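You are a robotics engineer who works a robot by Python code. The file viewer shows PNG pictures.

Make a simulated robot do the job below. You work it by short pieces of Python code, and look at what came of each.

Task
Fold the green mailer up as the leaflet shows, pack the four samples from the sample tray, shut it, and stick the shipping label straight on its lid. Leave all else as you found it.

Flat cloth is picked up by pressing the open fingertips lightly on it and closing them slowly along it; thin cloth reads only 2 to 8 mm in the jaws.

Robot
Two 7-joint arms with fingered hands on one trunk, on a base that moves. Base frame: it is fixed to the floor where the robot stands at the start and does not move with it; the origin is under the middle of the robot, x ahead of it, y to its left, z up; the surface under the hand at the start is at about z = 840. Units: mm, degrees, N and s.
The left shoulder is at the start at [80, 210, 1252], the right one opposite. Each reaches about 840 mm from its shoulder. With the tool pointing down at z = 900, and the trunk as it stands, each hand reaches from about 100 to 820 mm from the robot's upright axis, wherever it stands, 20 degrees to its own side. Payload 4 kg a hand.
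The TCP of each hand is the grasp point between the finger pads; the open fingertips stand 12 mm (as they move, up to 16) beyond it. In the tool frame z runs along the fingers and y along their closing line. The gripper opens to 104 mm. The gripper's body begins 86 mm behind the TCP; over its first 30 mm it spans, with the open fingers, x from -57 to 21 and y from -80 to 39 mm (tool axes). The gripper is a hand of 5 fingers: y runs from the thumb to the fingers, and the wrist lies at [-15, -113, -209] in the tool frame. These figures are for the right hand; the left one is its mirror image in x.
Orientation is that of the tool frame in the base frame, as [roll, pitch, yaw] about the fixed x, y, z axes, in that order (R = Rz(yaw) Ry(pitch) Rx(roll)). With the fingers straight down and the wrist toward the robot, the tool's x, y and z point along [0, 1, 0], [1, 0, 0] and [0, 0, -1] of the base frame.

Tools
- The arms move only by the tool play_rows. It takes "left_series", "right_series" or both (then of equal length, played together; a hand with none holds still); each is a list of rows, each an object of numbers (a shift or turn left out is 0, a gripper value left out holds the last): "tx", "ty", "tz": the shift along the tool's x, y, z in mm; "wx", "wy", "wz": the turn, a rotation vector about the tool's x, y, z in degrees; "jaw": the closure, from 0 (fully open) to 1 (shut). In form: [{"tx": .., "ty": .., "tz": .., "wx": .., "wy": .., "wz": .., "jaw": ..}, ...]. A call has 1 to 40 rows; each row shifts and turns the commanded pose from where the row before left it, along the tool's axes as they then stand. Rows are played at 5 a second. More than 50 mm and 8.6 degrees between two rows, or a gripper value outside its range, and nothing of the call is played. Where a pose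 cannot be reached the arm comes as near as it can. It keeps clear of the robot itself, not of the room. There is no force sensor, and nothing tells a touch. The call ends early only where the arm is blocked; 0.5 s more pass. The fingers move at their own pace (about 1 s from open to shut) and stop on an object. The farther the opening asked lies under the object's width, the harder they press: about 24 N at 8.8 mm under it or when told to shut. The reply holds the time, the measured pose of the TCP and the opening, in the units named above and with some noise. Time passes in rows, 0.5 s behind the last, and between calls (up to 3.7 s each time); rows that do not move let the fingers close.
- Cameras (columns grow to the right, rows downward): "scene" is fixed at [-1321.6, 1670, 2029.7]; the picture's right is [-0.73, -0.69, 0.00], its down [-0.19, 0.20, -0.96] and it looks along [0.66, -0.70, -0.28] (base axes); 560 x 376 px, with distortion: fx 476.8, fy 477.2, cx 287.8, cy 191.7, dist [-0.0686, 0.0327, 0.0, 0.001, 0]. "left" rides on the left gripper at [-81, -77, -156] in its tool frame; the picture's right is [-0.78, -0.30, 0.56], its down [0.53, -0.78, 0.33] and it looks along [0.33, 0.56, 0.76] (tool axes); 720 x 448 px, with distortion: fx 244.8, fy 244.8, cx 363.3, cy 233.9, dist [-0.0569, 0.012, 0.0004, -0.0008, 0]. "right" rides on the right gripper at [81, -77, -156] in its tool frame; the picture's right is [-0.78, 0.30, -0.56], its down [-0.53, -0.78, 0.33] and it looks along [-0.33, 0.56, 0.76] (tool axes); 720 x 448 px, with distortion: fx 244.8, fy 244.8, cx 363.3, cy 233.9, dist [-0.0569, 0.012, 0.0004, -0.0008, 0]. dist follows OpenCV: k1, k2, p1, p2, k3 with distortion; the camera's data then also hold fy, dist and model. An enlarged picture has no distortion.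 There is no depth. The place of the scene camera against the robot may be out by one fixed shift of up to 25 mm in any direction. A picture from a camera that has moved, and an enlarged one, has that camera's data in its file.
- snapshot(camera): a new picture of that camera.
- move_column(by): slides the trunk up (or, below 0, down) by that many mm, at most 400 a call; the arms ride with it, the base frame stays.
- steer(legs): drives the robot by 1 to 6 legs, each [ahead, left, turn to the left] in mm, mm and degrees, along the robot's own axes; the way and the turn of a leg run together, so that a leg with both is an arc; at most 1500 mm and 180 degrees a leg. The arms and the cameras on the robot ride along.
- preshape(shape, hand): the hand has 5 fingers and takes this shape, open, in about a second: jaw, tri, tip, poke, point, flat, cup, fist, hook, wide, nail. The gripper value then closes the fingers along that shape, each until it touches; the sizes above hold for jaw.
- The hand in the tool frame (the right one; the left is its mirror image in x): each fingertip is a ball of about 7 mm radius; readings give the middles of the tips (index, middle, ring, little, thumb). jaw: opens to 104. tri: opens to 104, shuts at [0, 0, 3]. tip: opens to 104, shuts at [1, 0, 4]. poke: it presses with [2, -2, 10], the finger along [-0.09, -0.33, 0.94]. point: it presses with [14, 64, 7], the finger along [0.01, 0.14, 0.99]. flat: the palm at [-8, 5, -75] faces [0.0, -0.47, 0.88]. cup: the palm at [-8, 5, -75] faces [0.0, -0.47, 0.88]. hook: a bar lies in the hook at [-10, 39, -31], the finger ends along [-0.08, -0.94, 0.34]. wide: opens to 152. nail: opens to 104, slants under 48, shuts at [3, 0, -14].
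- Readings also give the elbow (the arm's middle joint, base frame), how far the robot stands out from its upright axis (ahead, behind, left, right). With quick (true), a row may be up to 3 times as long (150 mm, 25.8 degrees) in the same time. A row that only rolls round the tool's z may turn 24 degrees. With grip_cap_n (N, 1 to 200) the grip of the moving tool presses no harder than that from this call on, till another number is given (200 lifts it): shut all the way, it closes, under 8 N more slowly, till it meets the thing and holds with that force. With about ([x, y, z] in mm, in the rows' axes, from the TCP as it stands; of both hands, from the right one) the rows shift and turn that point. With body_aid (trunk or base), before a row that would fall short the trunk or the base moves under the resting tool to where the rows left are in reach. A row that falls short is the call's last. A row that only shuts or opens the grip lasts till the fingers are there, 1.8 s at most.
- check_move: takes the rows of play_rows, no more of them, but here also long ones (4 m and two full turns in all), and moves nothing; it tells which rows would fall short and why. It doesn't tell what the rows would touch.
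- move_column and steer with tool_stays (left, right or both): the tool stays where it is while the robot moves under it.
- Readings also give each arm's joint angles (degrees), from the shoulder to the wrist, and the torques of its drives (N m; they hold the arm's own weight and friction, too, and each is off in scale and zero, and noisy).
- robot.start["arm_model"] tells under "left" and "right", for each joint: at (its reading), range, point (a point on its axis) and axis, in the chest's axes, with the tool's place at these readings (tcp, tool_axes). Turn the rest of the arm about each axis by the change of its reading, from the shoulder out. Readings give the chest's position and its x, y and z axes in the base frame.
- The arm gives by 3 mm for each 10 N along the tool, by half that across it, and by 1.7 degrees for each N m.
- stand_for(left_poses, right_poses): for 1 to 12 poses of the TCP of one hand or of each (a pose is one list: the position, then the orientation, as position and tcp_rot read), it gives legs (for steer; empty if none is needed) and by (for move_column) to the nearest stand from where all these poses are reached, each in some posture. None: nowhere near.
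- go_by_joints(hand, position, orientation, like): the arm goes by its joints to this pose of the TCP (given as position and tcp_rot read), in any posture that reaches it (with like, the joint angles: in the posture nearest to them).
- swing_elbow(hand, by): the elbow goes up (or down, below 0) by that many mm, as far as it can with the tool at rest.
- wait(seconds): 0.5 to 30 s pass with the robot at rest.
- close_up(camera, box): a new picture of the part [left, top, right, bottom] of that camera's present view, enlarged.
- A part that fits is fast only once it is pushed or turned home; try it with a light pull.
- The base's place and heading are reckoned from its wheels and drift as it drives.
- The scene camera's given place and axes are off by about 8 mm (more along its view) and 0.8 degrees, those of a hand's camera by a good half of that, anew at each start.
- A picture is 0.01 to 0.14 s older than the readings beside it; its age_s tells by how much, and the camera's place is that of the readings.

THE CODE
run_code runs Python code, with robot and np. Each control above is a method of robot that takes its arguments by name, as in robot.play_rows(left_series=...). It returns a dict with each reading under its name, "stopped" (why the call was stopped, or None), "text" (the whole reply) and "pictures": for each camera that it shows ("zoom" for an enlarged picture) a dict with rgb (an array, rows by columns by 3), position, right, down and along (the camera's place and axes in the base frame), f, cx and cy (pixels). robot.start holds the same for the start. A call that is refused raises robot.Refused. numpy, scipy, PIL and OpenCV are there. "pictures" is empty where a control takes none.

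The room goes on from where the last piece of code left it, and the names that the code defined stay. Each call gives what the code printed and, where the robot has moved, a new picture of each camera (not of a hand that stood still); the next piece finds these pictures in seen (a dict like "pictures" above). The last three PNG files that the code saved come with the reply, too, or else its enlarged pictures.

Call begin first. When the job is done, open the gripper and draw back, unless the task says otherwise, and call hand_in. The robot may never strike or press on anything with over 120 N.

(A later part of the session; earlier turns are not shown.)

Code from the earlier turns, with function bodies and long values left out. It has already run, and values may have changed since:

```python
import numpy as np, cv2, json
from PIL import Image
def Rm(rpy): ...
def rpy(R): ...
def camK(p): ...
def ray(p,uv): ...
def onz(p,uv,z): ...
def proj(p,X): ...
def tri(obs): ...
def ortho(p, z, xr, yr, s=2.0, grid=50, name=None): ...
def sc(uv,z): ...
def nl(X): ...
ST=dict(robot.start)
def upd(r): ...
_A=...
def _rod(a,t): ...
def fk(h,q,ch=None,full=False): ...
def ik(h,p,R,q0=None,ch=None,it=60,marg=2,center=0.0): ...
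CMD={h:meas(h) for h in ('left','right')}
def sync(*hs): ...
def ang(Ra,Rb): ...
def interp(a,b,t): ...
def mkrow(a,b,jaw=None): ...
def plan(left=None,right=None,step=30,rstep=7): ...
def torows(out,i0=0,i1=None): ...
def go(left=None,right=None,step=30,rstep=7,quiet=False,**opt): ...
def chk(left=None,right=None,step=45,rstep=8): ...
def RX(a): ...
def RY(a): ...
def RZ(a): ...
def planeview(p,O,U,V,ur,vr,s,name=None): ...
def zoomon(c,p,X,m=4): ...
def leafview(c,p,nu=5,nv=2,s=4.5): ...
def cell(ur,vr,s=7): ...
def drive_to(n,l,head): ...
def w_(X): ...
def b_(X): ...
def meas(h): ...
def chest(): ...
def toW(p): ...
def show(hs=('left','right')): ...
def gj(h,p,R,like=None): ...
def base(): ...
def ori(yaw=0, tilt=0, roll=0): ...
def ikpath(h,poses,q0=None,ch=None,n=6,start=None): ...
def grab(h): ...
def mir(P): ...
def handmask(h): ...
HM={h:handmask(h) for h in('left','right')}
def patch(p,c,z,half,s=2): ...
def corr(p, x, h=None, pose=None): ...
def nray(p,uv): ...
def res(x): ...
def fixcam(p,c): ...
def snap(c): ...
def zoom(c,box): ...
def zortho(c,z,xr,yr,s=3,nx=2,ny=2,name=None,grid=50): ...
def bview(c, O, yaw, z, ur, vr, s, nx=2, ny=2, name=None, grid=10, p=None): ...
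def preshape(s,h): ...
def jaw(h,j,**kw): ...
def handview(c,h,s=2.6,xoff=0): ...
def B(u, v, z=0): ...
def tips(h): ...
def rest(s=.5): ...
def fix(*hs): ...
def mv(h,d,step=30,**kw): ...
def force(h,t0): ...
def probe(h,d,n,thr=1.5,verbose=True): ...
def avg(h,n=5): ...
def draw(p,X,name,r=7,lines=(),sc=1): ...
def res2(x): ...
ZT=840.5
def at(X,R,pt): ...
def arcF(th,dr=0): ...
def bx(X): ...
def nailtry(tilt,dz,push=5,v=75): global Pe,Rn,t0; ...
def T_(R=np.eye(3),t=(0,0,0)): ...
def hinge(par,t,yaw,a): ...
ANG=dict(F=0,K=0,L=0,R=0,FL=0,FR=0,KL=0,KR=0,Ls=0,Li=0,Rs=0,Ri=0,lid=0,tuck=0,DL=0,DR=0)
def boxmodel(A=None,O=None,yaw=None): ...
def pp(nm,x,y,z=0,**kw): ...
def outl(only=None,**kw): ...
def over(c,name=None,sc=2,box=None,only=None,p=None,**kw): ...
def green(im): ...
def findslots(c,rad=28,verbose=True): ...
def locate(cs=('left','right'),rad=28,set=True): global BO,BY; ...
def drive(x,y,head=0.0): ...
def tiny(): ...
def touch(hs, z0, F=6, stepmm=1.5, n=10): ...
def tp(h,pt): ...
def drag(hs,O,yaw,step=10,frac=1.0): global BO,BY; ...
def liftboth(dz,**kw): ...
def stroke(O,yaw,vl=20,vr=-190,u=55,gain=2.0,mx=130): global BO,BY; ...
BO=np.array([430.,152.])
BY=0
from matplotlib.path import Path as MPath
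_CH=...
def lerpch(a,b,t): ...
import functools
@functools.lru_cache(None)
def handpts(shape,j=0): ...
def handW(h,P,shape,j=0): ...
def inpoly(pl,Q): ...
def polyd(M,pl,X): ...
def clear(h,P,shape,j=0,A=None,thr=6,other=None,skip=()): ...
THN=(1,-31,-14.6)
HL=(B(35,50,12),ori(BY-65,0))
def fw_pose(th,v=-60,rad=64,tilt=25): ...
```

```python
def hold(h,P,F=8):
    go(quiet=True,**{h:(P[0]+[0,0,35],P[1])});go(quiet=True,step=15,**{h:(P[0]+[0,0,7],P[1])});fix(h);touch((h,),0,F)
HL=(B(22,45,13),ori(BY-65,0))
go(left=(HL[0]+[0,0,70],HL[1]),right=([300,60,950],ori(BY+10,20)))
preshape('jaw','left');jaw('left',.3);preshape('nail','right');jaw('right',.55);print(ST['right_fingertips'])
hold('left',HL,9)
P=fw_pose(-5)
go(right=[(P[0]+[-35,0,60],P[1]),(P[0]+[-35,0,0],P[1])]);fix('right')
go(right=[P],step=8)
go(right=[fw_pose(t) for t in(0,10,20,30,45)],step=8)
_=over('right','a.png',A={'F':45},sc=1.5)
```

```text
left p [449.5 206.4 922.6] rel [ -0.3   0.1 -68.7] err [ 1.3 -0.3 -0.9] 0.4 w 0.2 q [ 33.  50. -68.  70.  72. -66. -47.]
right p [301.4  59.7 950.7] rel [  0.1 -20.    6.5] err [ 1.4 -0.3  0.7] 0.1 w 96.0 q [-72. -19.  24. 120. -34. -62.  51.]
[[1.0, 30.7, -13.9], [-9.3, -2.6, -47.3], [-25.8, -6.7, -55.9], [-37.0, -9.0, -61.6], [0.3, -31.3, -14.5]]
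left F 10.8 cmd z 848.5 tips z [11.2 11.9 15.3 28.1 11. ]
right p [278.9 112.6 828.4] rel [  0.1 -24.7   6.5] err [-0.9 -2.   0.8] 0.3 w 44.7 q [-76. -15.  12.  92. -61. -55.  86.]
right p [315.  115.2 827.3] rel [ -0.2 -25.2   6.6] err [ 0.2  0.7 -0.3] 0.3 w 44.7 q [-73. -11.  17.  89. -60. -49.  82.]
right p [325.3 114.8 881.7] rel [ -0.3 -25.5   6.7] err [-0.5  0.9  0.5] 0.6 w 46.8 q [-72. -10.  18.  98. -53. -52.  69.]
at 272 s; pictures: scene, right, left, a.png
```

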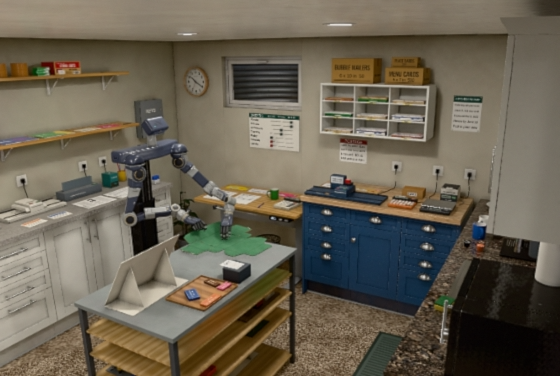

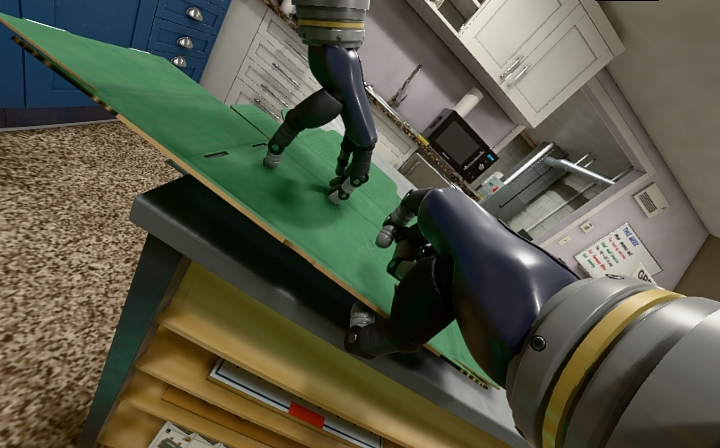

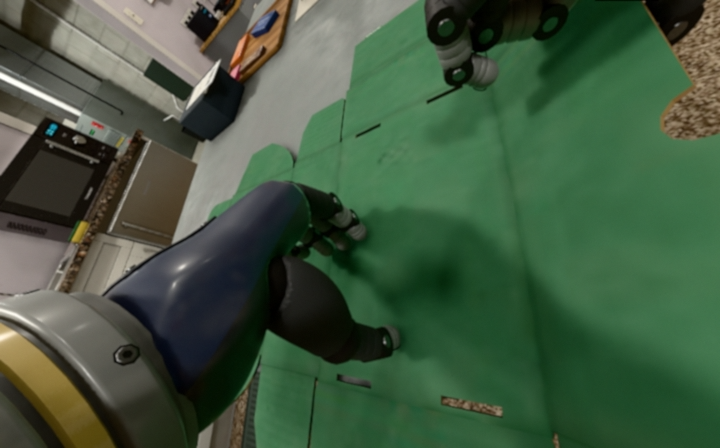

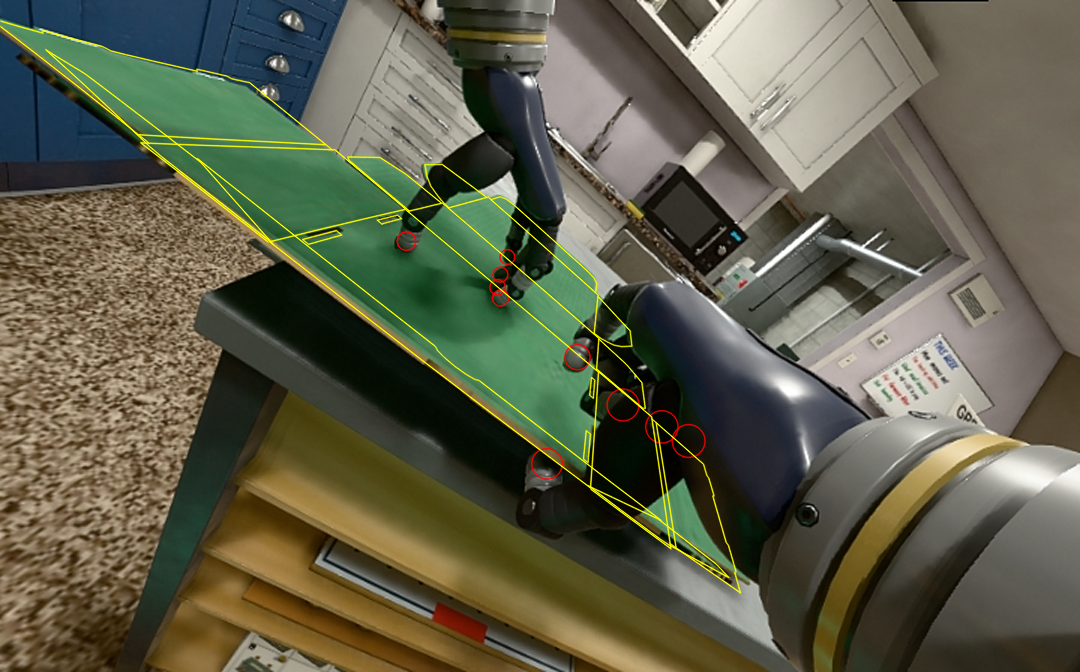

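```python
go(right=[fw_pose(t,rad=60) for t in(55,65,75,85,90)],step=8);rest(1)
imA=over('left',None,A={'F':90},sc=1)
go(right=[fw_pose(t,rad=60) for t in(80,70,60,50,40)],step=8);rest(1)
def bil(im,uv): return cv2.remap(im,uv[:,0].astype(np.float32).reshape(1,-1),uv[:,1].astype(np.float32).reshape(1,-1),cv2.INTER_LINEAR,borderValue=np.nan)[0]
def scanang(ps,key,panel,rng,A=None,segs=None,n=3):
    # score the cut edges of a panel: drop of greenness on the edge against the face
    G=[np.where(HM[p['h']]>0,green(p['rgb']),np.nan).astype(np.float32) if p['rgb'].shape[0]==448 else green(p['rgb']).astype(np.float32) for p in ps];out=[]
    for a in np.arange(rng[0],rng[1],.5):
        mod=boxmodel({**(A or {}),key:a});s=[]
        for pn in ([panel] if isinstance(panel,str) else panel):
            M,pl=mod[pn];pl=np.array(pl,float);Q=np.vstack([np.linspace(pl[i],pl[i+1],max(2,int(np.linalg.norm(pl[i+1]-pl[i])/3))) for i in range(len(pl)-1)]);Q=Q[Q[:,0]>25]
            c=pl.mean(0);Qi=Q+(c-Q)/np.linalg.norm(c-Q,axis=1)[:,None]*5
            for p,g in zip(ps,G):
                f=lambda Q:bil(g,proj(p,np.c_[Q,np.full(len(Q),-1.1)]@M[:3,:3].T+M[:3,3]))
                s.append(np.clip(f(Qi)-f(Q),-.1,.3))
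        out.append((np.nansum(np.concatenate(s)),a))
    out.sort(reverse=True);res=[]
    for s,a in out:
        if all(abs(a-b)>4 for _,b in res): res.append((round(float(s),1),float(a)))
        if len(res)>=n: break
    return res
ps=[snap('left'),snap('right')];r_=scanang(ps,'F','F',(0,140));print(r_)
imB=over('left',None,A={'F':r_[0][1]},sc=1,only=('F','FL','FR'))
Image.fromarray(np.hstack([imA,imB])).save('a.png')
```

```text
right p [368.9 112.3 903.2] rel [ -0.2 -25.4   6.8] err [0.7 1.  0.6] 0.5 w 46.8 q [-67.  -4.  24.  98. -45. -48.  55.]
right p [325.  114.8 874.3] rel [  0.  -25.2   6.6] err [-0.7  0.9  0.4] 0.2 w 47.5 q [-74. -10.  20.  97. -53. -52.  70.]
[(7.4, 49.0), (5.4, 60.5), (4.9, 10.5)]
at 279 s; pictures: scene, right, left, a.png
```

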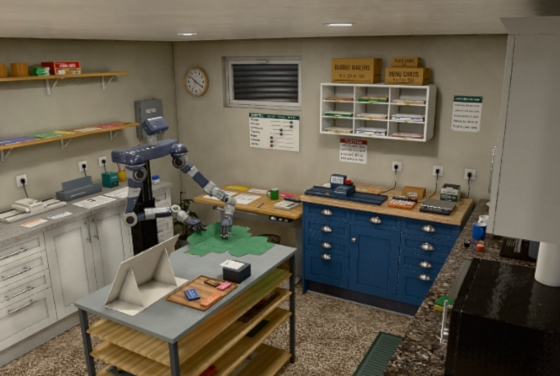

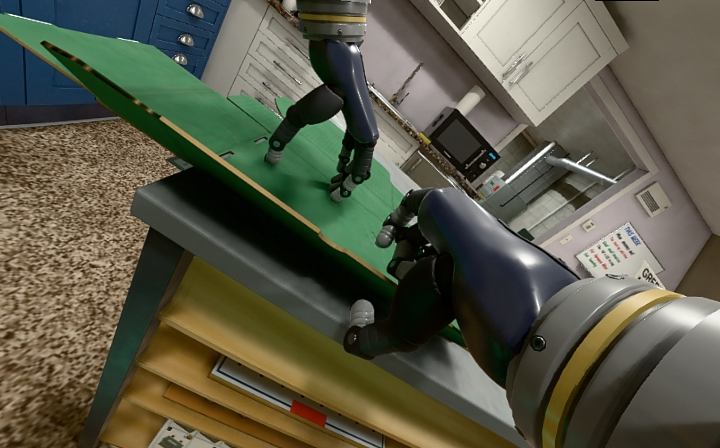

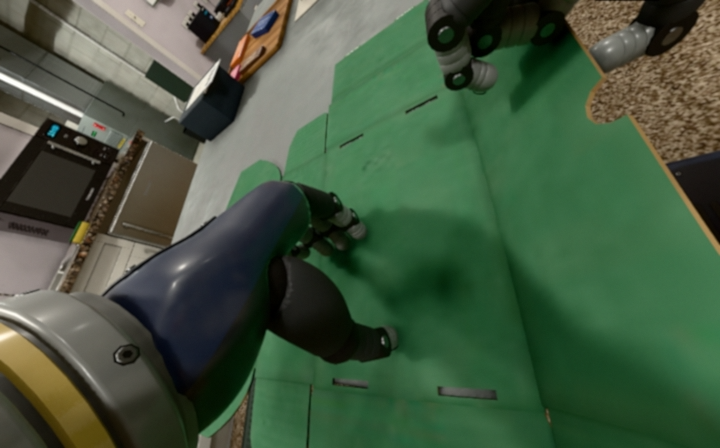

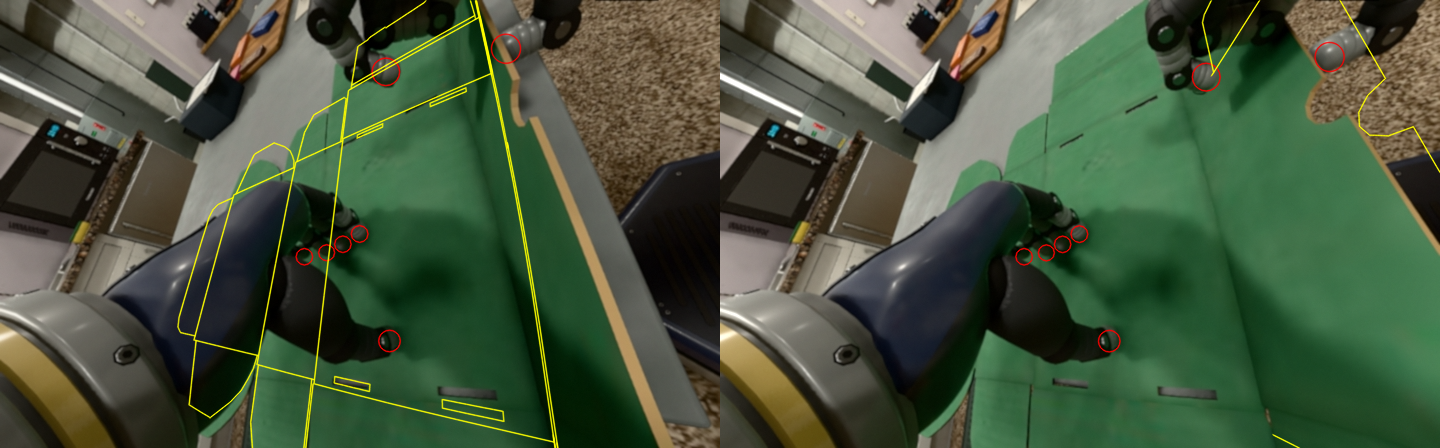

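```python
BY=3;BO=BO+[5,0];locate(('left',),rad=35);locate(('left',),rad=15)
ps=[snap('left'),snap('right')];r_=scanang(ps,'F','F',(0,140));print(r_)
Image.fromarray(np.hstack([over(c,None,A={'F':r_[0][1]},sc=1,only=('F','FL','FR','base')) for c in('left','right')])).save('a.png')
```

```text
pose [436.1 160.3] 2.1 n 4 res [1.3 1.3 1.4 1.3]
pose [436.  160.4] 2.08 n 4 res [1.3 1.3 1.3 1.2]
[(17.8, 1.5), (10.6, 49.5), (10.5, 45.0)]
at 279 s; pictures: a.png
```

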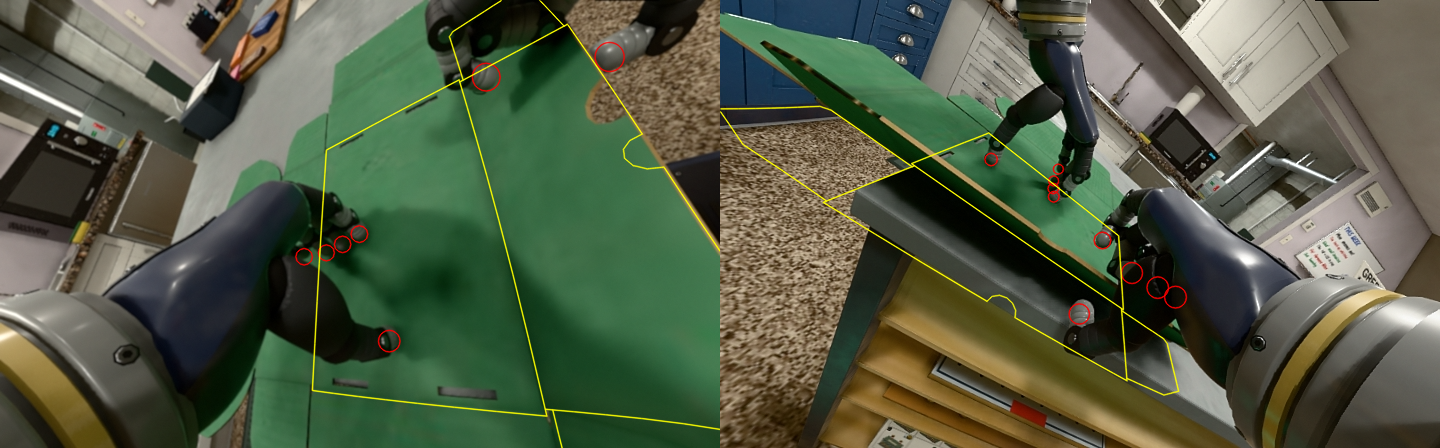

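```python
def clickang(p,key,panel,loc,uv,A=None,rng=(-20,200)):
    a=np.arange(rng[0],rng[1],.25);e=[np.linalg.norm(proj(p,pp(panel,*loc,A={**(A or {}),key:x}))[0]-uv) for x in a];i=int(np.argmin(e));return float(a[i]),round(float(e[i]),1)
print(clickang(ps[0],'F','F',(78,-11,0),(627,116)),clickang(ps[1],'F','F',(78,-11,0),(322,229)))
ANG['F']=49
HL=CMD['left']
for th in(45,70,90,110,130):
    P=fw_pose(th,v=-25,rad=62);print(th,clear('right',P,'nail',A={'F':th},other=('left',HL,'jaw',.3)),'|',clear('left',HL,'jaw',.3,A={'F':th},skip=('base',)))
mv('left',[0,0,-7],step=3)
go(right=[fw_pose(t,v=-25,rad=62) for t in(35,50,65,80,90,100,110,118)],step=8);rest(1)
locate(('left',),rad=20)
imA=over('left',None,A={'F':118},sc=1,only=('F','FL','FR','base'))
go(right=[fw_pose(t,v=-25,rad=62) for t in(105,90,80,70,60)],step=8);rest(1)
ps=[snap('left'),snap('right')];r_=scanang(ps,'F','F',(60,140));print(r_)
Image.fromarray(np.hstack([imA,over('right',None,A={'F':r_[0][1]},sc=1,only=('F','FL','FR','base'))])).save('a.png')
```

```text
(47.75, 6.9) (47.0, 0.6)
45 F:thumb3:0 | TABLE:index3:-3
70 F:thumb3:0 | TABLE:index3:-3
90 F:thumb3:0 HAND:index2-index1:23 | TABLE:index3:-3
110 F:thumb3:0 HAND:index2-index1:8 | TABLE:index3:-3
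130 F:thumb3:0 HAND:index3-index1:3 | TABLE:index3:-3
left p [450.4 206.3 854. ] rel [  0.5  -0.2 -68.2] err [ 2.2 -0.4 12.5] 0.6 w 70.8 q [ 31.  45. -68.  60.  71. -58. -56.]
right p [414.2 140.8 904.6] rel [ -0.2 -25.3  12.1] err [-0.7  1.3  2.9] 0.4 w 46.1 q [-65.   6.  30.  89. -36. -39.  38.]
pose [435.8 160.2] 2.17 n 2 res [1.2 1.2]
right p [353.4 138.2 890.6] rel [ -0.3 -25.2  12. ] err [-1.4  1.2 -1. ] 0.5 w 47.1 q [-70.  -4.  24.  96. -44. -45.  54.]
[(9.9, 73.5), (5.1, 66.5), (3.4, 94.0)]
at 290 s; pictures: scene, right, a.png
```

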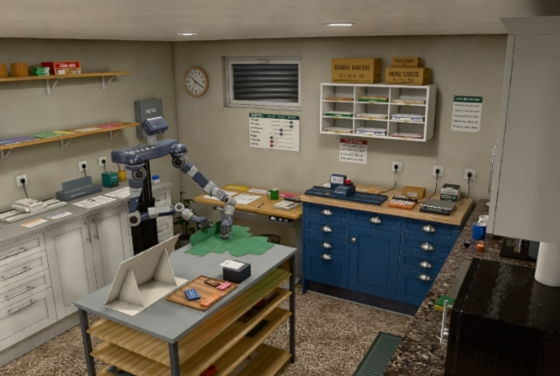

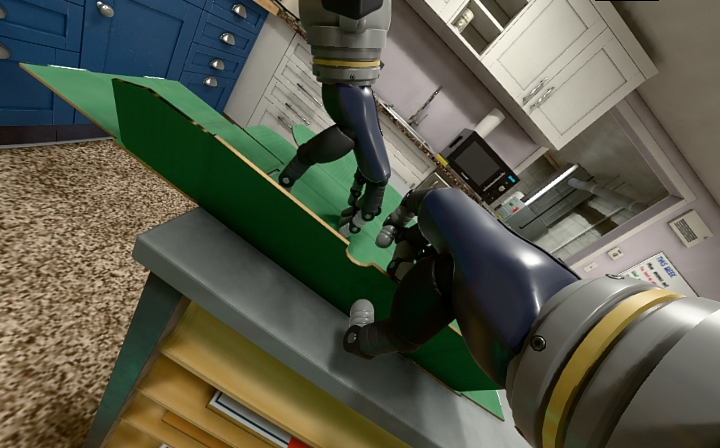

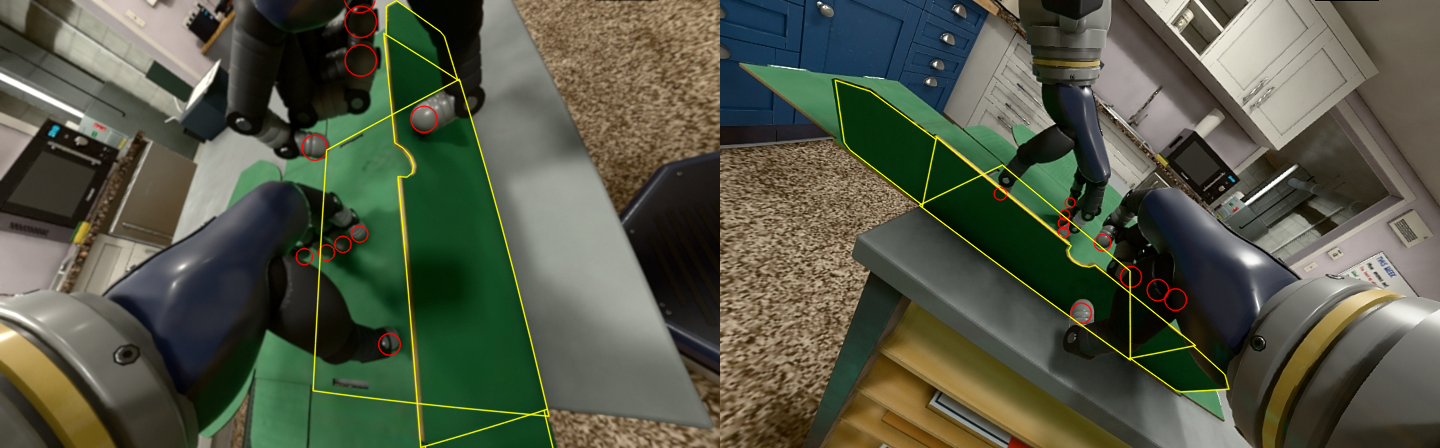

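```python
ANG['F']=73.5
go(right=(CMD['right'][0]+[-25,-20,70],CMD['right'][1]),quiet=True);preshape('point','right');rest();print(ST['right_fingertips'])
PT=(13,63,2)
mv('left',[0,0,25],quiet=True)
HL=(B(48,35,13),ori(BY-80,0));print(ik('left',*HL))
go(left=(HL[0]+[0,0,12],HL[1]),quiet=True);fix('left');touch(('left',),0,16,stepmm=2.5)
def fw2(th,v=-15,rad=58,tilt=20):
    X=pp('F',rad,-v,-9.4,A={'F':th});return at(X,ori(BY+15,tilt),PT)
for th in(60,90,110,130,150):
    P=fw2(th);print(th,clear('right',P,'point',A={'F':max(th,73)},other=('left',HL,'jaw',.3)),'|',clear('left',HL,'jaw',.3,A={'F':th},skip=('base',)),ik('right',*P))
locate(('left',),rad=20);tiny()
```

```text
[[13.9, 62.5, 0.0], [-10.3, -6.8, -56.8], [-25.0, -9.8, -62.3], [-36.1, -9.7, -65.9], [17.6, 30.8, -27.0]]
(array([ 20. ,  52.3, -63.7,  44. ,  81.8, -62.4, -71.2]), 0.002562990068882443)
left F 19.4 cmd z 843.0 tips z [11.4 10.7 15.  27.7 10.7]
60  | K:ring3:4 TABLE:index3:2 (array([-72.7, -19.9,  15.8, 105.4, -42.2, -48. ,  61.3]), 0.0007854483294633625)
90 F:index3:0 | K:ring3:4 TABLE:index3:2 (array([-70.8, -15.9,  20.4, 105.1, -35.5, -46.4,  51.5]), 0.0003020710617884303)
110 F:index3:0 | K:ring3:4 TABLE:index3:2 (array([-69.4, -12.8,  23.4, 102.8, -31.8, -44.3,  45.7]), 0.0002984321020994159)
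130 F:index3:0 | K:ring3:4 TABLE:index3:2 (array([-68.3,  -9.7,  26.1,  99.2, -29.3, -41.4,  41.3]), 0.00046898308562058535)
150 F:index3:0 | K:ring3:4 TABLE:index3:2 (array([-67.4,  -7.2,  28.2,  94.8, -28.2, -37.9,  38.8]), 0.002812840807206689)
pose [435.9 161.2] 2.18 n 4 res [0.1 0.3 0.2 0.3]
at 301 s; pictures: scene, right, left
```

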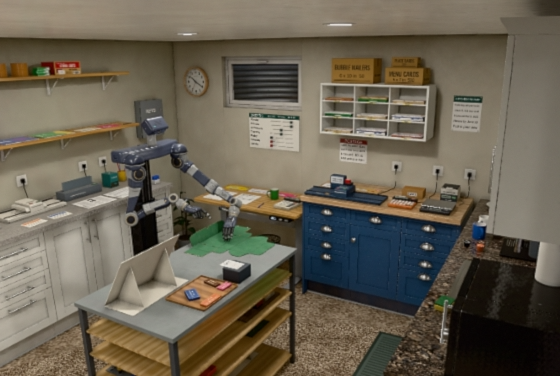

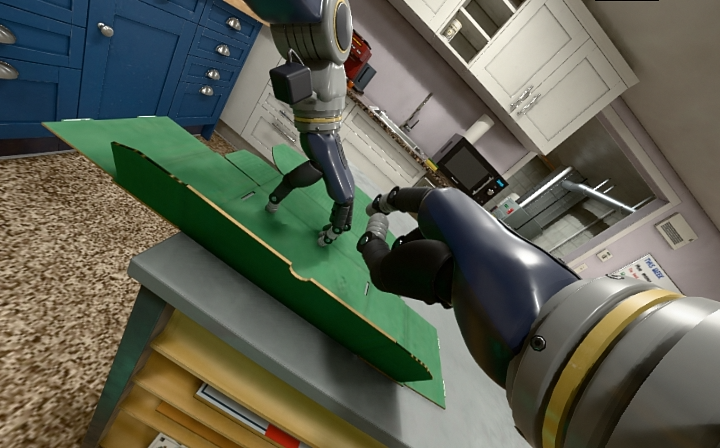

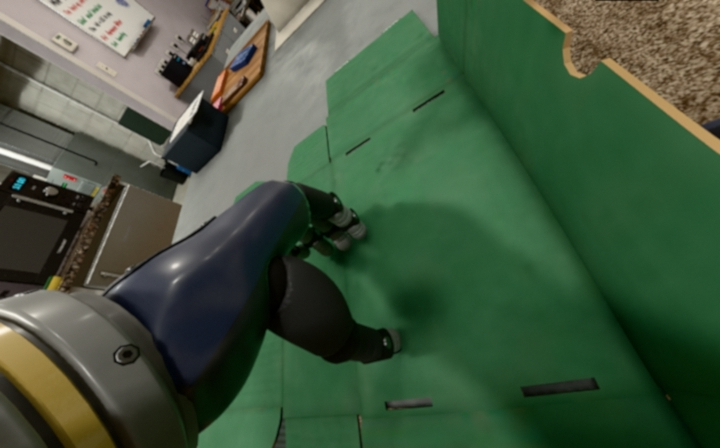

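```python
P=fw2(58);go(right=[(P[0]+[-20,0,50],P[1]),P],quiet=True);fix('right')
go(right=[fw2(t,v=-25) for t in(70,85,100,110,120,130,138)],step=8);rest(1.5)
ps=[snap('left'),snap('right')];r_=scanang(ps,'F','F',(110,160));print('pushed',r_)
imA=over('left',None,A={'F':r_[0][1]},sc=1,only=('F','FL','FR','base'))
go(right=[fw2(t,v=-25) for t in(120,105,90,75,65)],step=8,quiet=True);rest(1)
locate(('left',),rad=20)
ps=[snap('left'),snap('right')];r_=scanang(ps,'F','F',(60,140));print('rest',r_)
rest(10);ps=[snap('left'),snap('right')];r_=scanang(ps,'F','F',(60,140));print('rest later',r_)
Image.fromarray(np.hstack([imA,over('right',None,A={'F':r_[0][1]},sc=1,only=('F','FL','FR','base'))])).save('a.png')
```

```text
right p [342.5 103.1 869.9] rel [ -0.1 -20.2  17.5] err [-1.2 -1.4  1.1] 0.4 w 0.0 q [-75. -12.  33.  99. -28. -40.  42.]
pushed [(21.7, 132.5), (3.5, 110.5), (3.4, 116.0)]
pose [436.3 159.5] 2.25 n 4 res [0.6 0.7 0.4 0.7]
rest [(12.5, 90.5), (12.4, 124.5), (11.3, 98.0)]
rest later [(12.4, 124.5), (12.2, 90.5), (8.7, 98.5)]
at 322 s; pictures: scene, right, a.png
```

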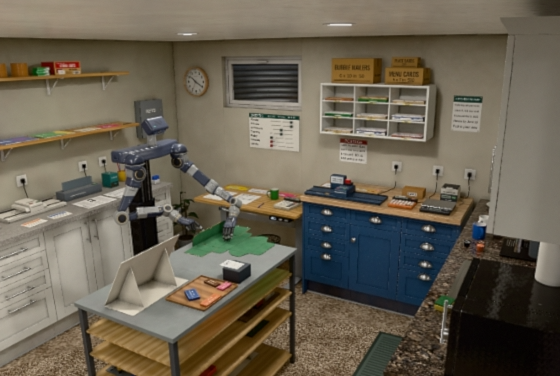

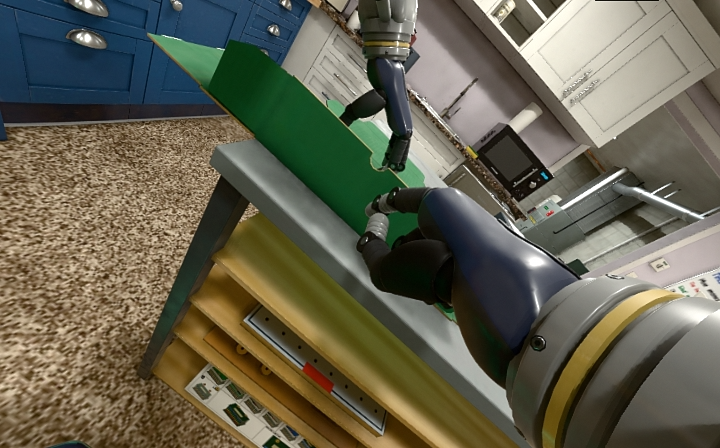

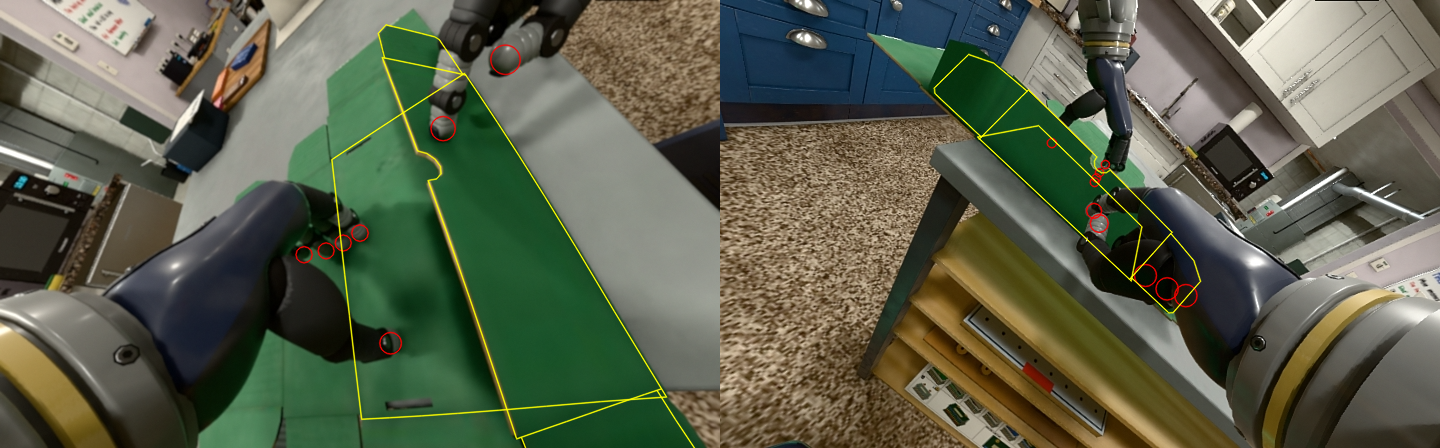

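```python
ANG['F']=90.5
def frame(z,y):
    z=np.array(z,float);z/=np.linalg.norm(z);y=np.array(y,float);y=y-z*(y@z);y/=np.linalg.norm(y);return np.c_[np.cross(y,z),y,z]
def lidpinch(th,psi=0,lid=0,x=32,r=92,back=0,up=1):
    M=boxmodel({'K':th,'lid':lid})['DL'][0];X=(M@np.array([x,-r,-1.1,1]))[:3]
    er=-M[:3,1];out=M[:3,0];n=M[:3,2]
    z=-out*np.cos(np.radians(psi))+er*np.sin(np.radians(psi));R=frame(z,-n*up)
    return (X-z*back,R)
def iksweep(h,poses,seeds=12,ch=None):
    rng=np.random.default_rng(0);best=[]
    a=_A[h]['rng']
    for s in range(seeds):
        q=rng.uniform(a[:,0]*.7,a[:,1]*.7) if s else np.array(ST[h+'_joint angles'],float)
        q,e=ik(h,*poses[0][:2],q,ch,center=8,it=80)
        if e>1: continue
        Q=[q];E=[e]
        for P in poses[1:]:
            q,e=ik(h,*P[:2],q,ch,center=2,it=40);Q.append(q);E.append(e)
        Q=np.array(Q);m=np.minimum(Q-a[:,0],a[:,1]-Q).min()
        best.append((round(max(E),1),-round(m),np.round(Q[0]),np.round(Q[-1]),np.round(fk(h,Q[0],ch,True)[2][3]),np.round(fk(h,Q[-1],ch,True)[2][3])))
    best.sort(key=lambda b:(b[0]>1,b[0] if b[0]>1 else 0,b[1]));return best
for psi in(0,25,45):
    print('psi',psi)
    for b in iksweep('left',[lidpinch(t,psi) for t in range(0,136,9)],8)[:3]: print(b)
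for tilt,j,u in((10,.6,-45),(20,.6,-45),(20,.3,-35),(30,.6,-40),(0,.3,-40),(30,.85,-45)):
    y={.6:28,.3:43,.85:14}[j];HR=at(B(u,70,9.5),ori(BY+10,tilt),(6,y,4))
    print(tilt,j,u,clear('right',HR,'jaw',j,A={'K':135},thr=10,other=('left',lidpinch(135,25),'jaw',1)),ik('right',*HR))
```

```text
psi 0
psi 25
psi 45
10 0.6 -45 base:index3:0 F:palm:6 lid:palm:8 TABLE:thumb3:-6 (array([-72.6,  16.3,  31.9,  77.2, -36.2, -51.7,  39.4]), 0.037244031785995856)
20 0.6 -45 base:index3:0 F:palm:-0 TABLE:thumb3:-7 (array([-74.1,  10.7,  27.7,  76.3, -49.6, -43.9,  56.6]), 0.004528450800643789)
20 0.3 -35 base:index3:1 F:palm:-5 TABLE:thumb2:-9 (array([-74.3,   9.8,  27.2,  76.2, -50.1, -43.7,  58.1]), 0.0034373415529809328)
30 0.6 -40 base:index3:0 F:palm:-7 TABLE:thumb2:-9 (array([-73.6,   8. ,  24. ,  71.5, -70.3, -38.8,  78.9]), 0.014016302341223497)
0 0.3 -40 base:index3:1 lid:palm:3 tuck:wrist:0 TABLE:index3:3 (array([-70.7,  21.6,  34.5,  77.1, -29. , -61.9,  28.9]), 0.001285770475622624)
30 0.85 -45 base:thumb3:-7 F:thumb3:-8 TABLE:thumb3:-7 (array([-73.4,   9.1,  25.1,  71.8, -69.1, -38.2,  76.3]), 0.020486078287538376)
at 322 s; pictures: none, as the robot has not moved
```

```python
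def chat(x,y,z,hd=0):
    cp,cR=chest();(bx_,by_),h=base();d=RZ(-h)@(cp-np.array([bx_,by_,0]));d[2]=z
    return np.array([x,y,0])+RZ(hd)@d,RZ(hd-h)@cR
def holdR(tilt=2,j=.6,u=-42,v=70,yaw=10):
    y={.6:28,.3:43,.85:14}[j];return at(B(u,v,9.5),ori(BY+yaw,tilt),(6,y,4))
for st in((20,200,1250,0),(20,280,1200,0)):
    ch=chat(*st)
    for psi in(25,45):
        print(st,'psi',psi)
        for b in iksweep('left',[lidpinch(t,psi) for t in range(0,136,9)],8,ch)[:2]: print(b)
    print('R',iksweep('right',[holdR()],6,ch)[:1])
for t in(0,30,60,90,110,135): print(t,clear('left',lidpinch(t,35),'jaw',1,A={'K':t},skip=('DL',),other=('right',holdR(),'jaw',.6)),'|',clear('right',holdR(),'jaw',.6,A={'K':t},skip=('base',),thr=10))
```

```text
(20, 200, 1250, 0) psi 25
(0.0, -2, array([ -9.,  66., 120.,  36., -42., -71.,  58.]), array([ -23.,    9.,   48.,   53.,  119., -113.,  -53.]), array([ 372.,  352., 1136.]), array([124., 387., 951.]))
(170.6, -2, array([  22.,   72., -144.,   36.,   29.,   42., -118.]), array([ -70.,   19.,  119.,   89.,  -82.,  113., -170.]), array([ 366.,  531., 1174.]), array([121., 306., 969.]))
(20, 200, 1250, 0) psi 45
(156.9, -2, array([  31.,   70., -128.,   57.,   32.,   10., -126.]), array([ -74.,   21.,  120.,   74.,  -69.,  113., -170.]), array([ 336.,  575., 1158.]), array([117., 294., 973.]))
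(156.9, -2, array([ -18.,   30.,   40.,   57., -147.,   59.,  -77.]), array([ -74.,   21.,  120.,   74.,  -69.,  113., -170.]), array([226., 358., 982.]), array([117., 294., 973.]))
R [(0.0, -35, array([-54.,  -5.,   3., 112., -24., -76.,  38.]), array([-54.,  -5.,   3., 112., -24., -76.,  38.]), array([ 73., -43., 952.]), array([ 73., -43., 952.]))]
(20, 280, 1200, 0) psi 25
(0.0, -25, array([ 28.,  58., -87.,  50., 116., -38., 110.]), array([ 31.,   1., -34.,  68., 136., -90., -59.]), array([ 316.,  629., 1040.]), array([ 85., 496., 899.]))
(164.4, -2, array([ -12.,   39.,   27.,   50., -144.,   72.,  -81.]), array([ -77.,   31.,  120.,  100.,  -92.,  113., -170.]), array([271., 446., 956.]), array([121., 330., 947.]))
(20, 280, 1200, 0) psi 45
(0.0, -8, array([  24.,   77., -126.,   66.,  156.,    3.,  118.]), array([ 32.,  27., -86.,  47.,   7., 102., 104.]), array([ 364.,  625., 1141.]), array([205., 583., 932.]))
(0.0, -3, array([-34.,  33.,  46.,  66.,  23., -59., 116.]), array([ -41.,   17.,   50.,   47.,  128., -112.,  -50.]), array([217., 397., 939.]), array([146., 433., 908.]))
R [(0.0, -20, array([-52., -12.,  15., 127., -13., -80.,  24.]), array([-52., -12.,  15., 127., -13., -80.,  24.]), array([ 46.,  13., 909.]), array([ 46.,  13., 909.]))]
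0  | TABLE:thumb3:2
30  | TABLE:thumb3:2
60  | TABLE:thumb3:2
90 Li:wrist:1 | TABLE:thumb3:2
110 Li:wrist:-28 | TABLE:thumb3:2
135 Li:wrist:-36 | lid:palm:-4 tuck:wrist:-3 TABLE:thumb3:2
at 322 s; pictures: none, as the robot has not moved
```

```python
FTH=tp('left',(40,56,-47))
def flatL(u,v,z,hd=-85,tilt=26): return at(B(u,v,z),ori(BY+hd,tilt),FTH)
def kpt(th,r,off=9.4): X=bx(pp('K',r,0,-off,A={'K':th}));return X[0],X[2]
path=[(195,250,-28),(195,178,-28),(195,178,10),(190,178,35),(185,100,38)]+[(kpt(t,r)[0],100,kpt(t,r)[1]) for t,r in((35,85),(50,68),(70,62),(90,60),(105,60),(120,60),(135,60))]
ths=[0,0,15,25,28,35,50,70,90,105,120,135]
HR=holdR(u=-48)
for q,t in zip(path,ths): print(np.round(q),t,clear('left',flatL(*q),'flat',A={'K':t},other=('right',HR,'jaw',.6)))
for st in((0,250,1230,0),(20,280,1200,0)):
    ch=chat(*st)
    for b in iksweep('left',[flatL(*q) for q in path],8,ch)[:2]: print(b)
    print('R',iksweep('right',[HR],6,ch)[:1])
```

```text
[195 250 -28] 0 
[195 178 -28] 0 
[195 178  10] 15 
[190 178  35] 25 
[185 100  38] 28 DL:palm:-7
[152. 100.  43.] 35 K:thumb3:3 lid:thumb3:0 DL:palm:-10
[128. 100.  48.] 50 K:thumb3:0 KL:thumb1:0 lid:thumb3:4 DL:palm:1
[107. 100.  57.] 70 K:thumb3:0 KL:thumb2:2
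[ 86. 100.  62.] 90 K:thumb3:0 KL:thumb2:3
[ 70. 100.  63.] 105 K:thumb3:0 KL:thumb2:3
[ 55. 100.  59.] 120 K:thumb3:0 KL:thumb2:3
[ 41. 100.  51.] 135 K:thumb3:0 KL:thumb2:3
R [(0.0, -28, array([-53.,  -8.,  12., 119., -16., -76.,  28.]), array([-53.,  -8.,  12., 119., -16., -76.,  28.]), array([ 38.,  -5., 935.]), array([ 38.,  -5., 935.]))]
R [(0.0, -19, array([-51., -13.,  14., 128., -14., -80.,  25.]), array([-51., -13.,  14., 128., -14., -80.,  25.]), array([ 43.,   8., 911.]), array([ 43.,   8., 911.]))]
at 322 s; pictures: none, as the robot has not moved
```

```python
path[0]=(195,225,-28)
for st in((20,280,1150,0),(20,380,1200,-20),(40,430,1220,-30)):
    ch=chat(*st)
    for hd in(-70,-85):
        print(st,hd,iksweep('left',[flatL(*q,hd=hd) for q in path],6,ch)[:1])
    print('R',iksweep('right',[HR],6,ch)[:1])
for q,t in zip(path,ths): print(np.round(q),t,clear('left',flatL(*q,hd=-72),'flat',A={'K':t},other=('right',HR,'jaw',.6)))
```

```text
(20, 280, 1150, 0) -70 [(0.0, -28, array([ 23.,  49., -32.,  30.,  90., -71., -97.]), array([ 32.,  19., -41.,  92.,  65., -70., -59.]), array([295., 588., 941.]), array([163., 547., 860.]))]
(20, 280, 1150, 0) -85 []
R [(0.0, -13, array([-54.,  -4.,  17., 134., -14., -93.,  19.]), array([-54.,  -4.,  17., 134., -14., -93.,  19.]), array([ 71.,  43., 851.]), array([ 71.,  43., 851.]))]
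(20, 380, 1200, -20) -70 [(0.0, -47, array([ 47.,  32., -37.,  49.,  86., -64., -92.]), array([ 39.,   1., -33.,  98.,  54., -63., -64.]), array([293., 630., 937.]), array([154., 559., 899.]))]
(20, 380, 1200, -20) -85 [(0.0, -22, array([  36.,   46.,  -31.,   24.,   90.,  -76., -108.]), array([ 39.,  14., -36.,  86.,  67., -72., -71.]), array([364., 617., 980.]), array([219., 582., 904.]))]
R [(0.0, -26, array([-58.,  -3.,  32., 121.,   6., -79.,  -5.]), array([-58.,  -3.,  32., 121.,   6., -79.,  -5.]), array([-10., 145., 901.]), array([-10., 145., 901.]))]
(40, 430, 1220, -30) -70 [(0.0, -46, array([ 61.,  22., -38.,  59.,  80., -63., -92.]), array([ 37.,  -8., -25., 101.,  51., -58., -66.]), array([293., 633., 935.]), array([154., 574., 925.]))]
(40, 430, 1220, -30) -85 [(0.0, -38, array([  51.,   35.,  -37.,   40.,   88.,  -73., -103.]), array([ 43.,   4., -32.,  91.,  61., -70., -73.]), array([360., 643., 964.]), array([218., 585., 919.]))]
R [(0.0, -32, array([-61.,  -1.,  39., 115.,  13., -77., -18.]), array([-61.,  -1.,  39., 115.,  13., -77., -18.]), array([-20., 209., 920.]), array([-20., 209., 920.]))]
[195 225 -28] 0 
[195 178 -28] 0 
[195 178  10] 15 
[190 178  35] 25 
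[185 100  38] 28 DL:palm:-14
[152. 100.  43.] 35 K:thumb2:1 KL:thumb1:1 lid:thumb3:-1 DL:palm:-16
[128. 100.  48.] 50 K:thumb2:-3 KL:thumb1:-10 lid:thumb3:4 DL:palm:-6
[107. 100.  57.] 70 K:thumb2:-2 KL:thumb1:-8
[ 86. 100.  62.] 90 K:thumb2:-2 KL:thumb1:-6
[ 70. 100.  63.] 105 K:thumb2:-1 KL:thumb1:-5
[ 55. 100.  59.] 120 K:thumb2:-1 KL:thumb1:-4
[ 41. 100.  51.] 135 K:thumb2:-0 KL:thumb1:-2
at 322 s; pictures: none, as the robot has not moved
```

```python
go(left=(CMD['left'][0]+[0,0,150],CMD['left'][1]),right=(CMD['right'][0]+[-10,0,130],CMD['right'][1]),quiet=True)
go(left=([420,260,1060],ori(-40,10)),right=([330,-20,1060],ori(25,10)),quiet=True)
def drive(x,y,head=0.0):
    (bx_,by_),h=base();legs=[]
    if abs(head-h)>1.5: 
        r=upd(robot.steer(legs=[[0,0,float(head-h)]]));(bx_,by_),h=base()
    d=RZ(-h)@np.array([x-bx_,y-by_,0]);r=upd(robot.steer(legs=[[float(d[0]),float(d[1]),0]]));sync();print(r['stopped'],base())
drive(10,385,-20)
def column(z):
    r=upd(robot.move_column(by=float(z-ST['chest position'][2])));sync()
column(1230);show()
preshape('flat','left');preshape('jaw','right');jaw('right',.6)
go(left=([470,330,1000],ori(-65,10)),right=([400,130,1010],ori(15,0)));locate(rad=30)
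_=over('left','a.png',sc=1.5)
```

```text
None (array([ 13.2, 387.5]), -19.899999999999977)
left p [544.4 348.7 989.6] rel [ -0.3 -10.2 -60.7] err [0. 0. 0.] 0.0 w 73.0 q [ 54.  49. -65. 104.  58. -71. -10.]
right p [362.7 118.2 990.5] rel [-0.3 -9.9  4.6] err [0. 0. 0.] 0.0 w 0.0 q [-52.  18.  57. 130.   9. -99. -30.]
left p [468.6 330.1 999.3] rel [  0.1 -10.  -65. ] err [-1.4  0.1 -0.7] 0.1 w 0.3 q [ 55.  44. -69. 117.  54. -76.  -3.]
right p [ 400.1  129.9 1008.7] rel [ 0.   0.3 14.7] err [ 0.1 -0.1 -1.3] 0.4 w 40.0 q [ -40.   39.   44.  115.   -4. -114.  -41.]
pose [436.1 160.5] 2.36 n 6 res [0.5 0.7 0.4 0.7 0.8 1.4]
at 336 s; pictures: scene, right, left, a.png
```

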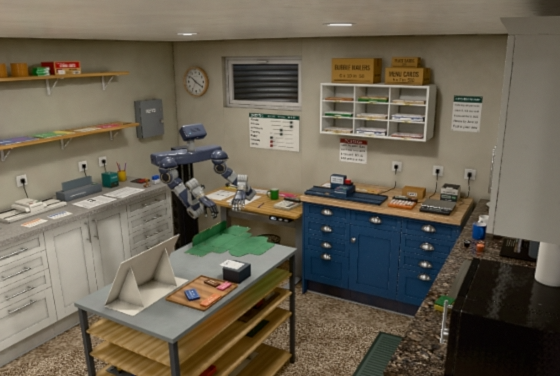

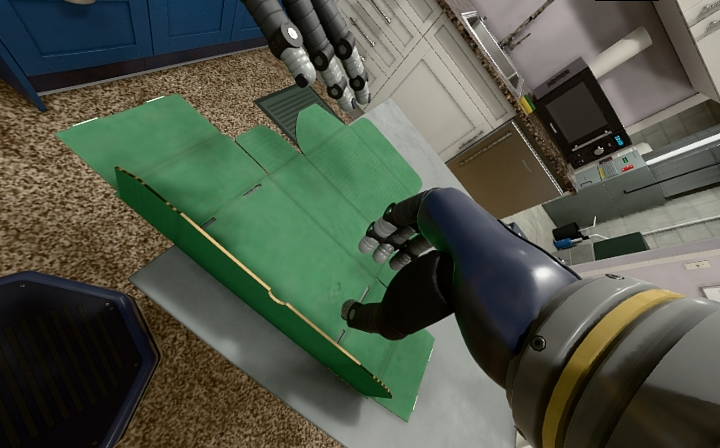

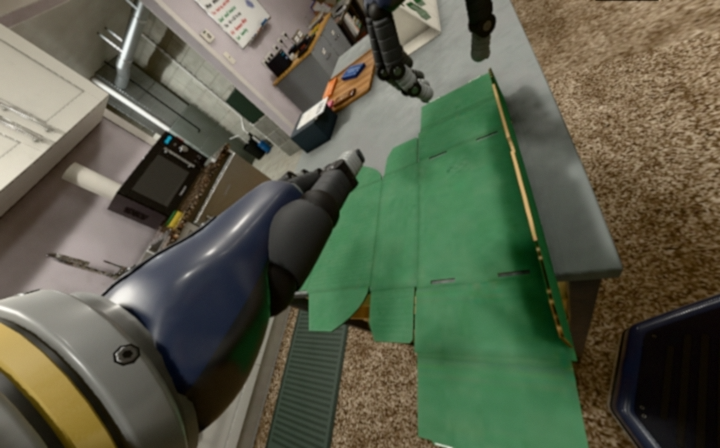

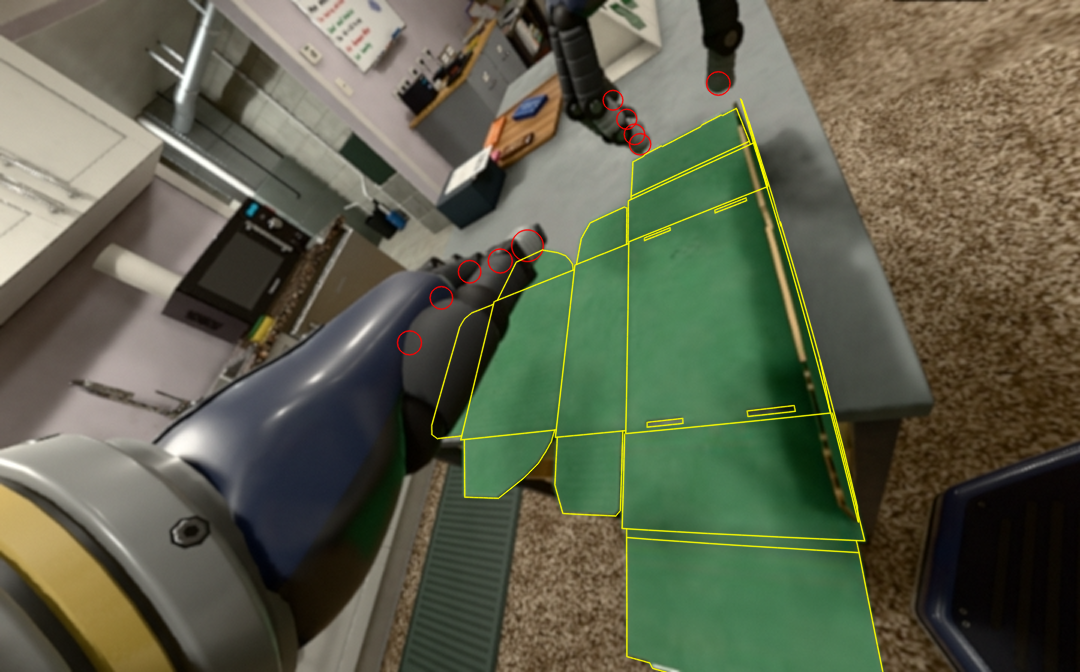

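```python
def ridge(p):
    im=cv2.GaussianBlur(p['rgb'].astype(np.float32),(0,0),.6);f=(im[...,0]-im[...,2]+.5*(im[...,0]-im[...,1]))/(im.sum(2)+30)
    k=int(max(7,9*p['f']/245))|1;t=cv2.morphologyEx(f,cv2.MORPH_TOPHAT,cv2.getStructuringElement(cv2.MORPH_ELLIPSE,(k,k)))
    return (t*(f>0.03)).astype(np.float32)
def edgepts(pl,xmin=20):
    pl=np.array(pl,float);Q=np.vstack([np.linspace(pl[i],pl[i+1],max(2,int(np.linalg.norm(pl[i+1]-pl[i])/3))) for i in range(len(pl)-1)]);return Q[Q[:,0]>xmin]
def scanang(ps,key,panel,rng,A=None,n=3):
    G=[ridge(p) for p in ps];out=[];pan=[panel] if isinstance(panel,str) else panel;m0=boxmodel(A);QQ={k:edgepts(m0[k][1]) for k in pan}
    for a in np.arange(rng[0],rng[1],.5):
        mod=boxmodel({**(A or {}),key:a});s=0
        for pn in pan:
            M=mod[pn][0];Q=QQ[pn]
            for p,g in zip(ps,G): s+=np.nansum(bil(g,proj(p,np.c_[Q,np.full(len(Q),-1.1)]@M[:3,:3].T+M[:3,3])))
        out.append((s,a))
    out.sort(reverse=True);res=[]
    for s,a in out:
        if all(abs(a-b)>4 for _,b in res): res.append((round(float(s),1),float(a)))
        if len(res)>=n: break
    return res
ps=[snap('left'),snap('right')];r_=[scanang([p],'F','F',(60,140)) for p in ps];print(r_)
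ANG['F']=r_[0][0][1]
HR=holdR(u=-44,tilt=1);print(clear('right',HR,'jaw',.6))
P=flatL(195,255,-28);print(clear('left',P,'flat',thr=15),ik('left',*P))
go(left=[flatL(170,250,110),flatL(190,262,30)],right=[(HR[0]+[0,0,110],HR[1])])
hold('right',HR,14);print(ST['right_fingertips'])
go(left=[flatL(190,258,-28),flatL(195,180,-28)],step=15)
_=over('left','a.png',sc=1.5)
```

```text
[[(25.3, 97.5), (4.1, 102.0), (2.9, 106.5)], [(24.4, 96.5), (2.5, 78.0), (1.8, 101.0)]]
base:index3:0 TABLE:index3:2
 (array([  32.6,   53.9,  -52.5,    4. ,  116.7,  -75.7, -121.4]), 3.5042512491062965)
left p [652.8 464.3 802.2] rel [ -0.2 -26.2 -82.6] err [ 1.9 -0.5 -1.5] 0.3 w 0.3 q [  44.   50.  -50.   29.  105.  -76. -105.]
right p [363.7 216.8 962.1] rel [-0.1 -1.  12.3] err [ 0.6  0.1 -1.4] 0.1 w 40.0 q [ -63.   18.   44.  124.   -2. -101.  -18.]
no contact ['right']
[[6.3, 27.2, 4.0], [-11.6, 27.0, 4.3], [-27.6, 28.7, -0.2], [-42.4, 31.0, -11.3], [0.3, -27.3, 3.0]]
left p [657.9 384.8 745. ] rel [  0.  -25.5 -82.3] err [-1.5  1.8 -0.7] 0.6 w 0.3 q [  23.   54.  -44.    2.  113.  -70. -119.]
at 350 s; pictures: scene, right, left, a.png
```

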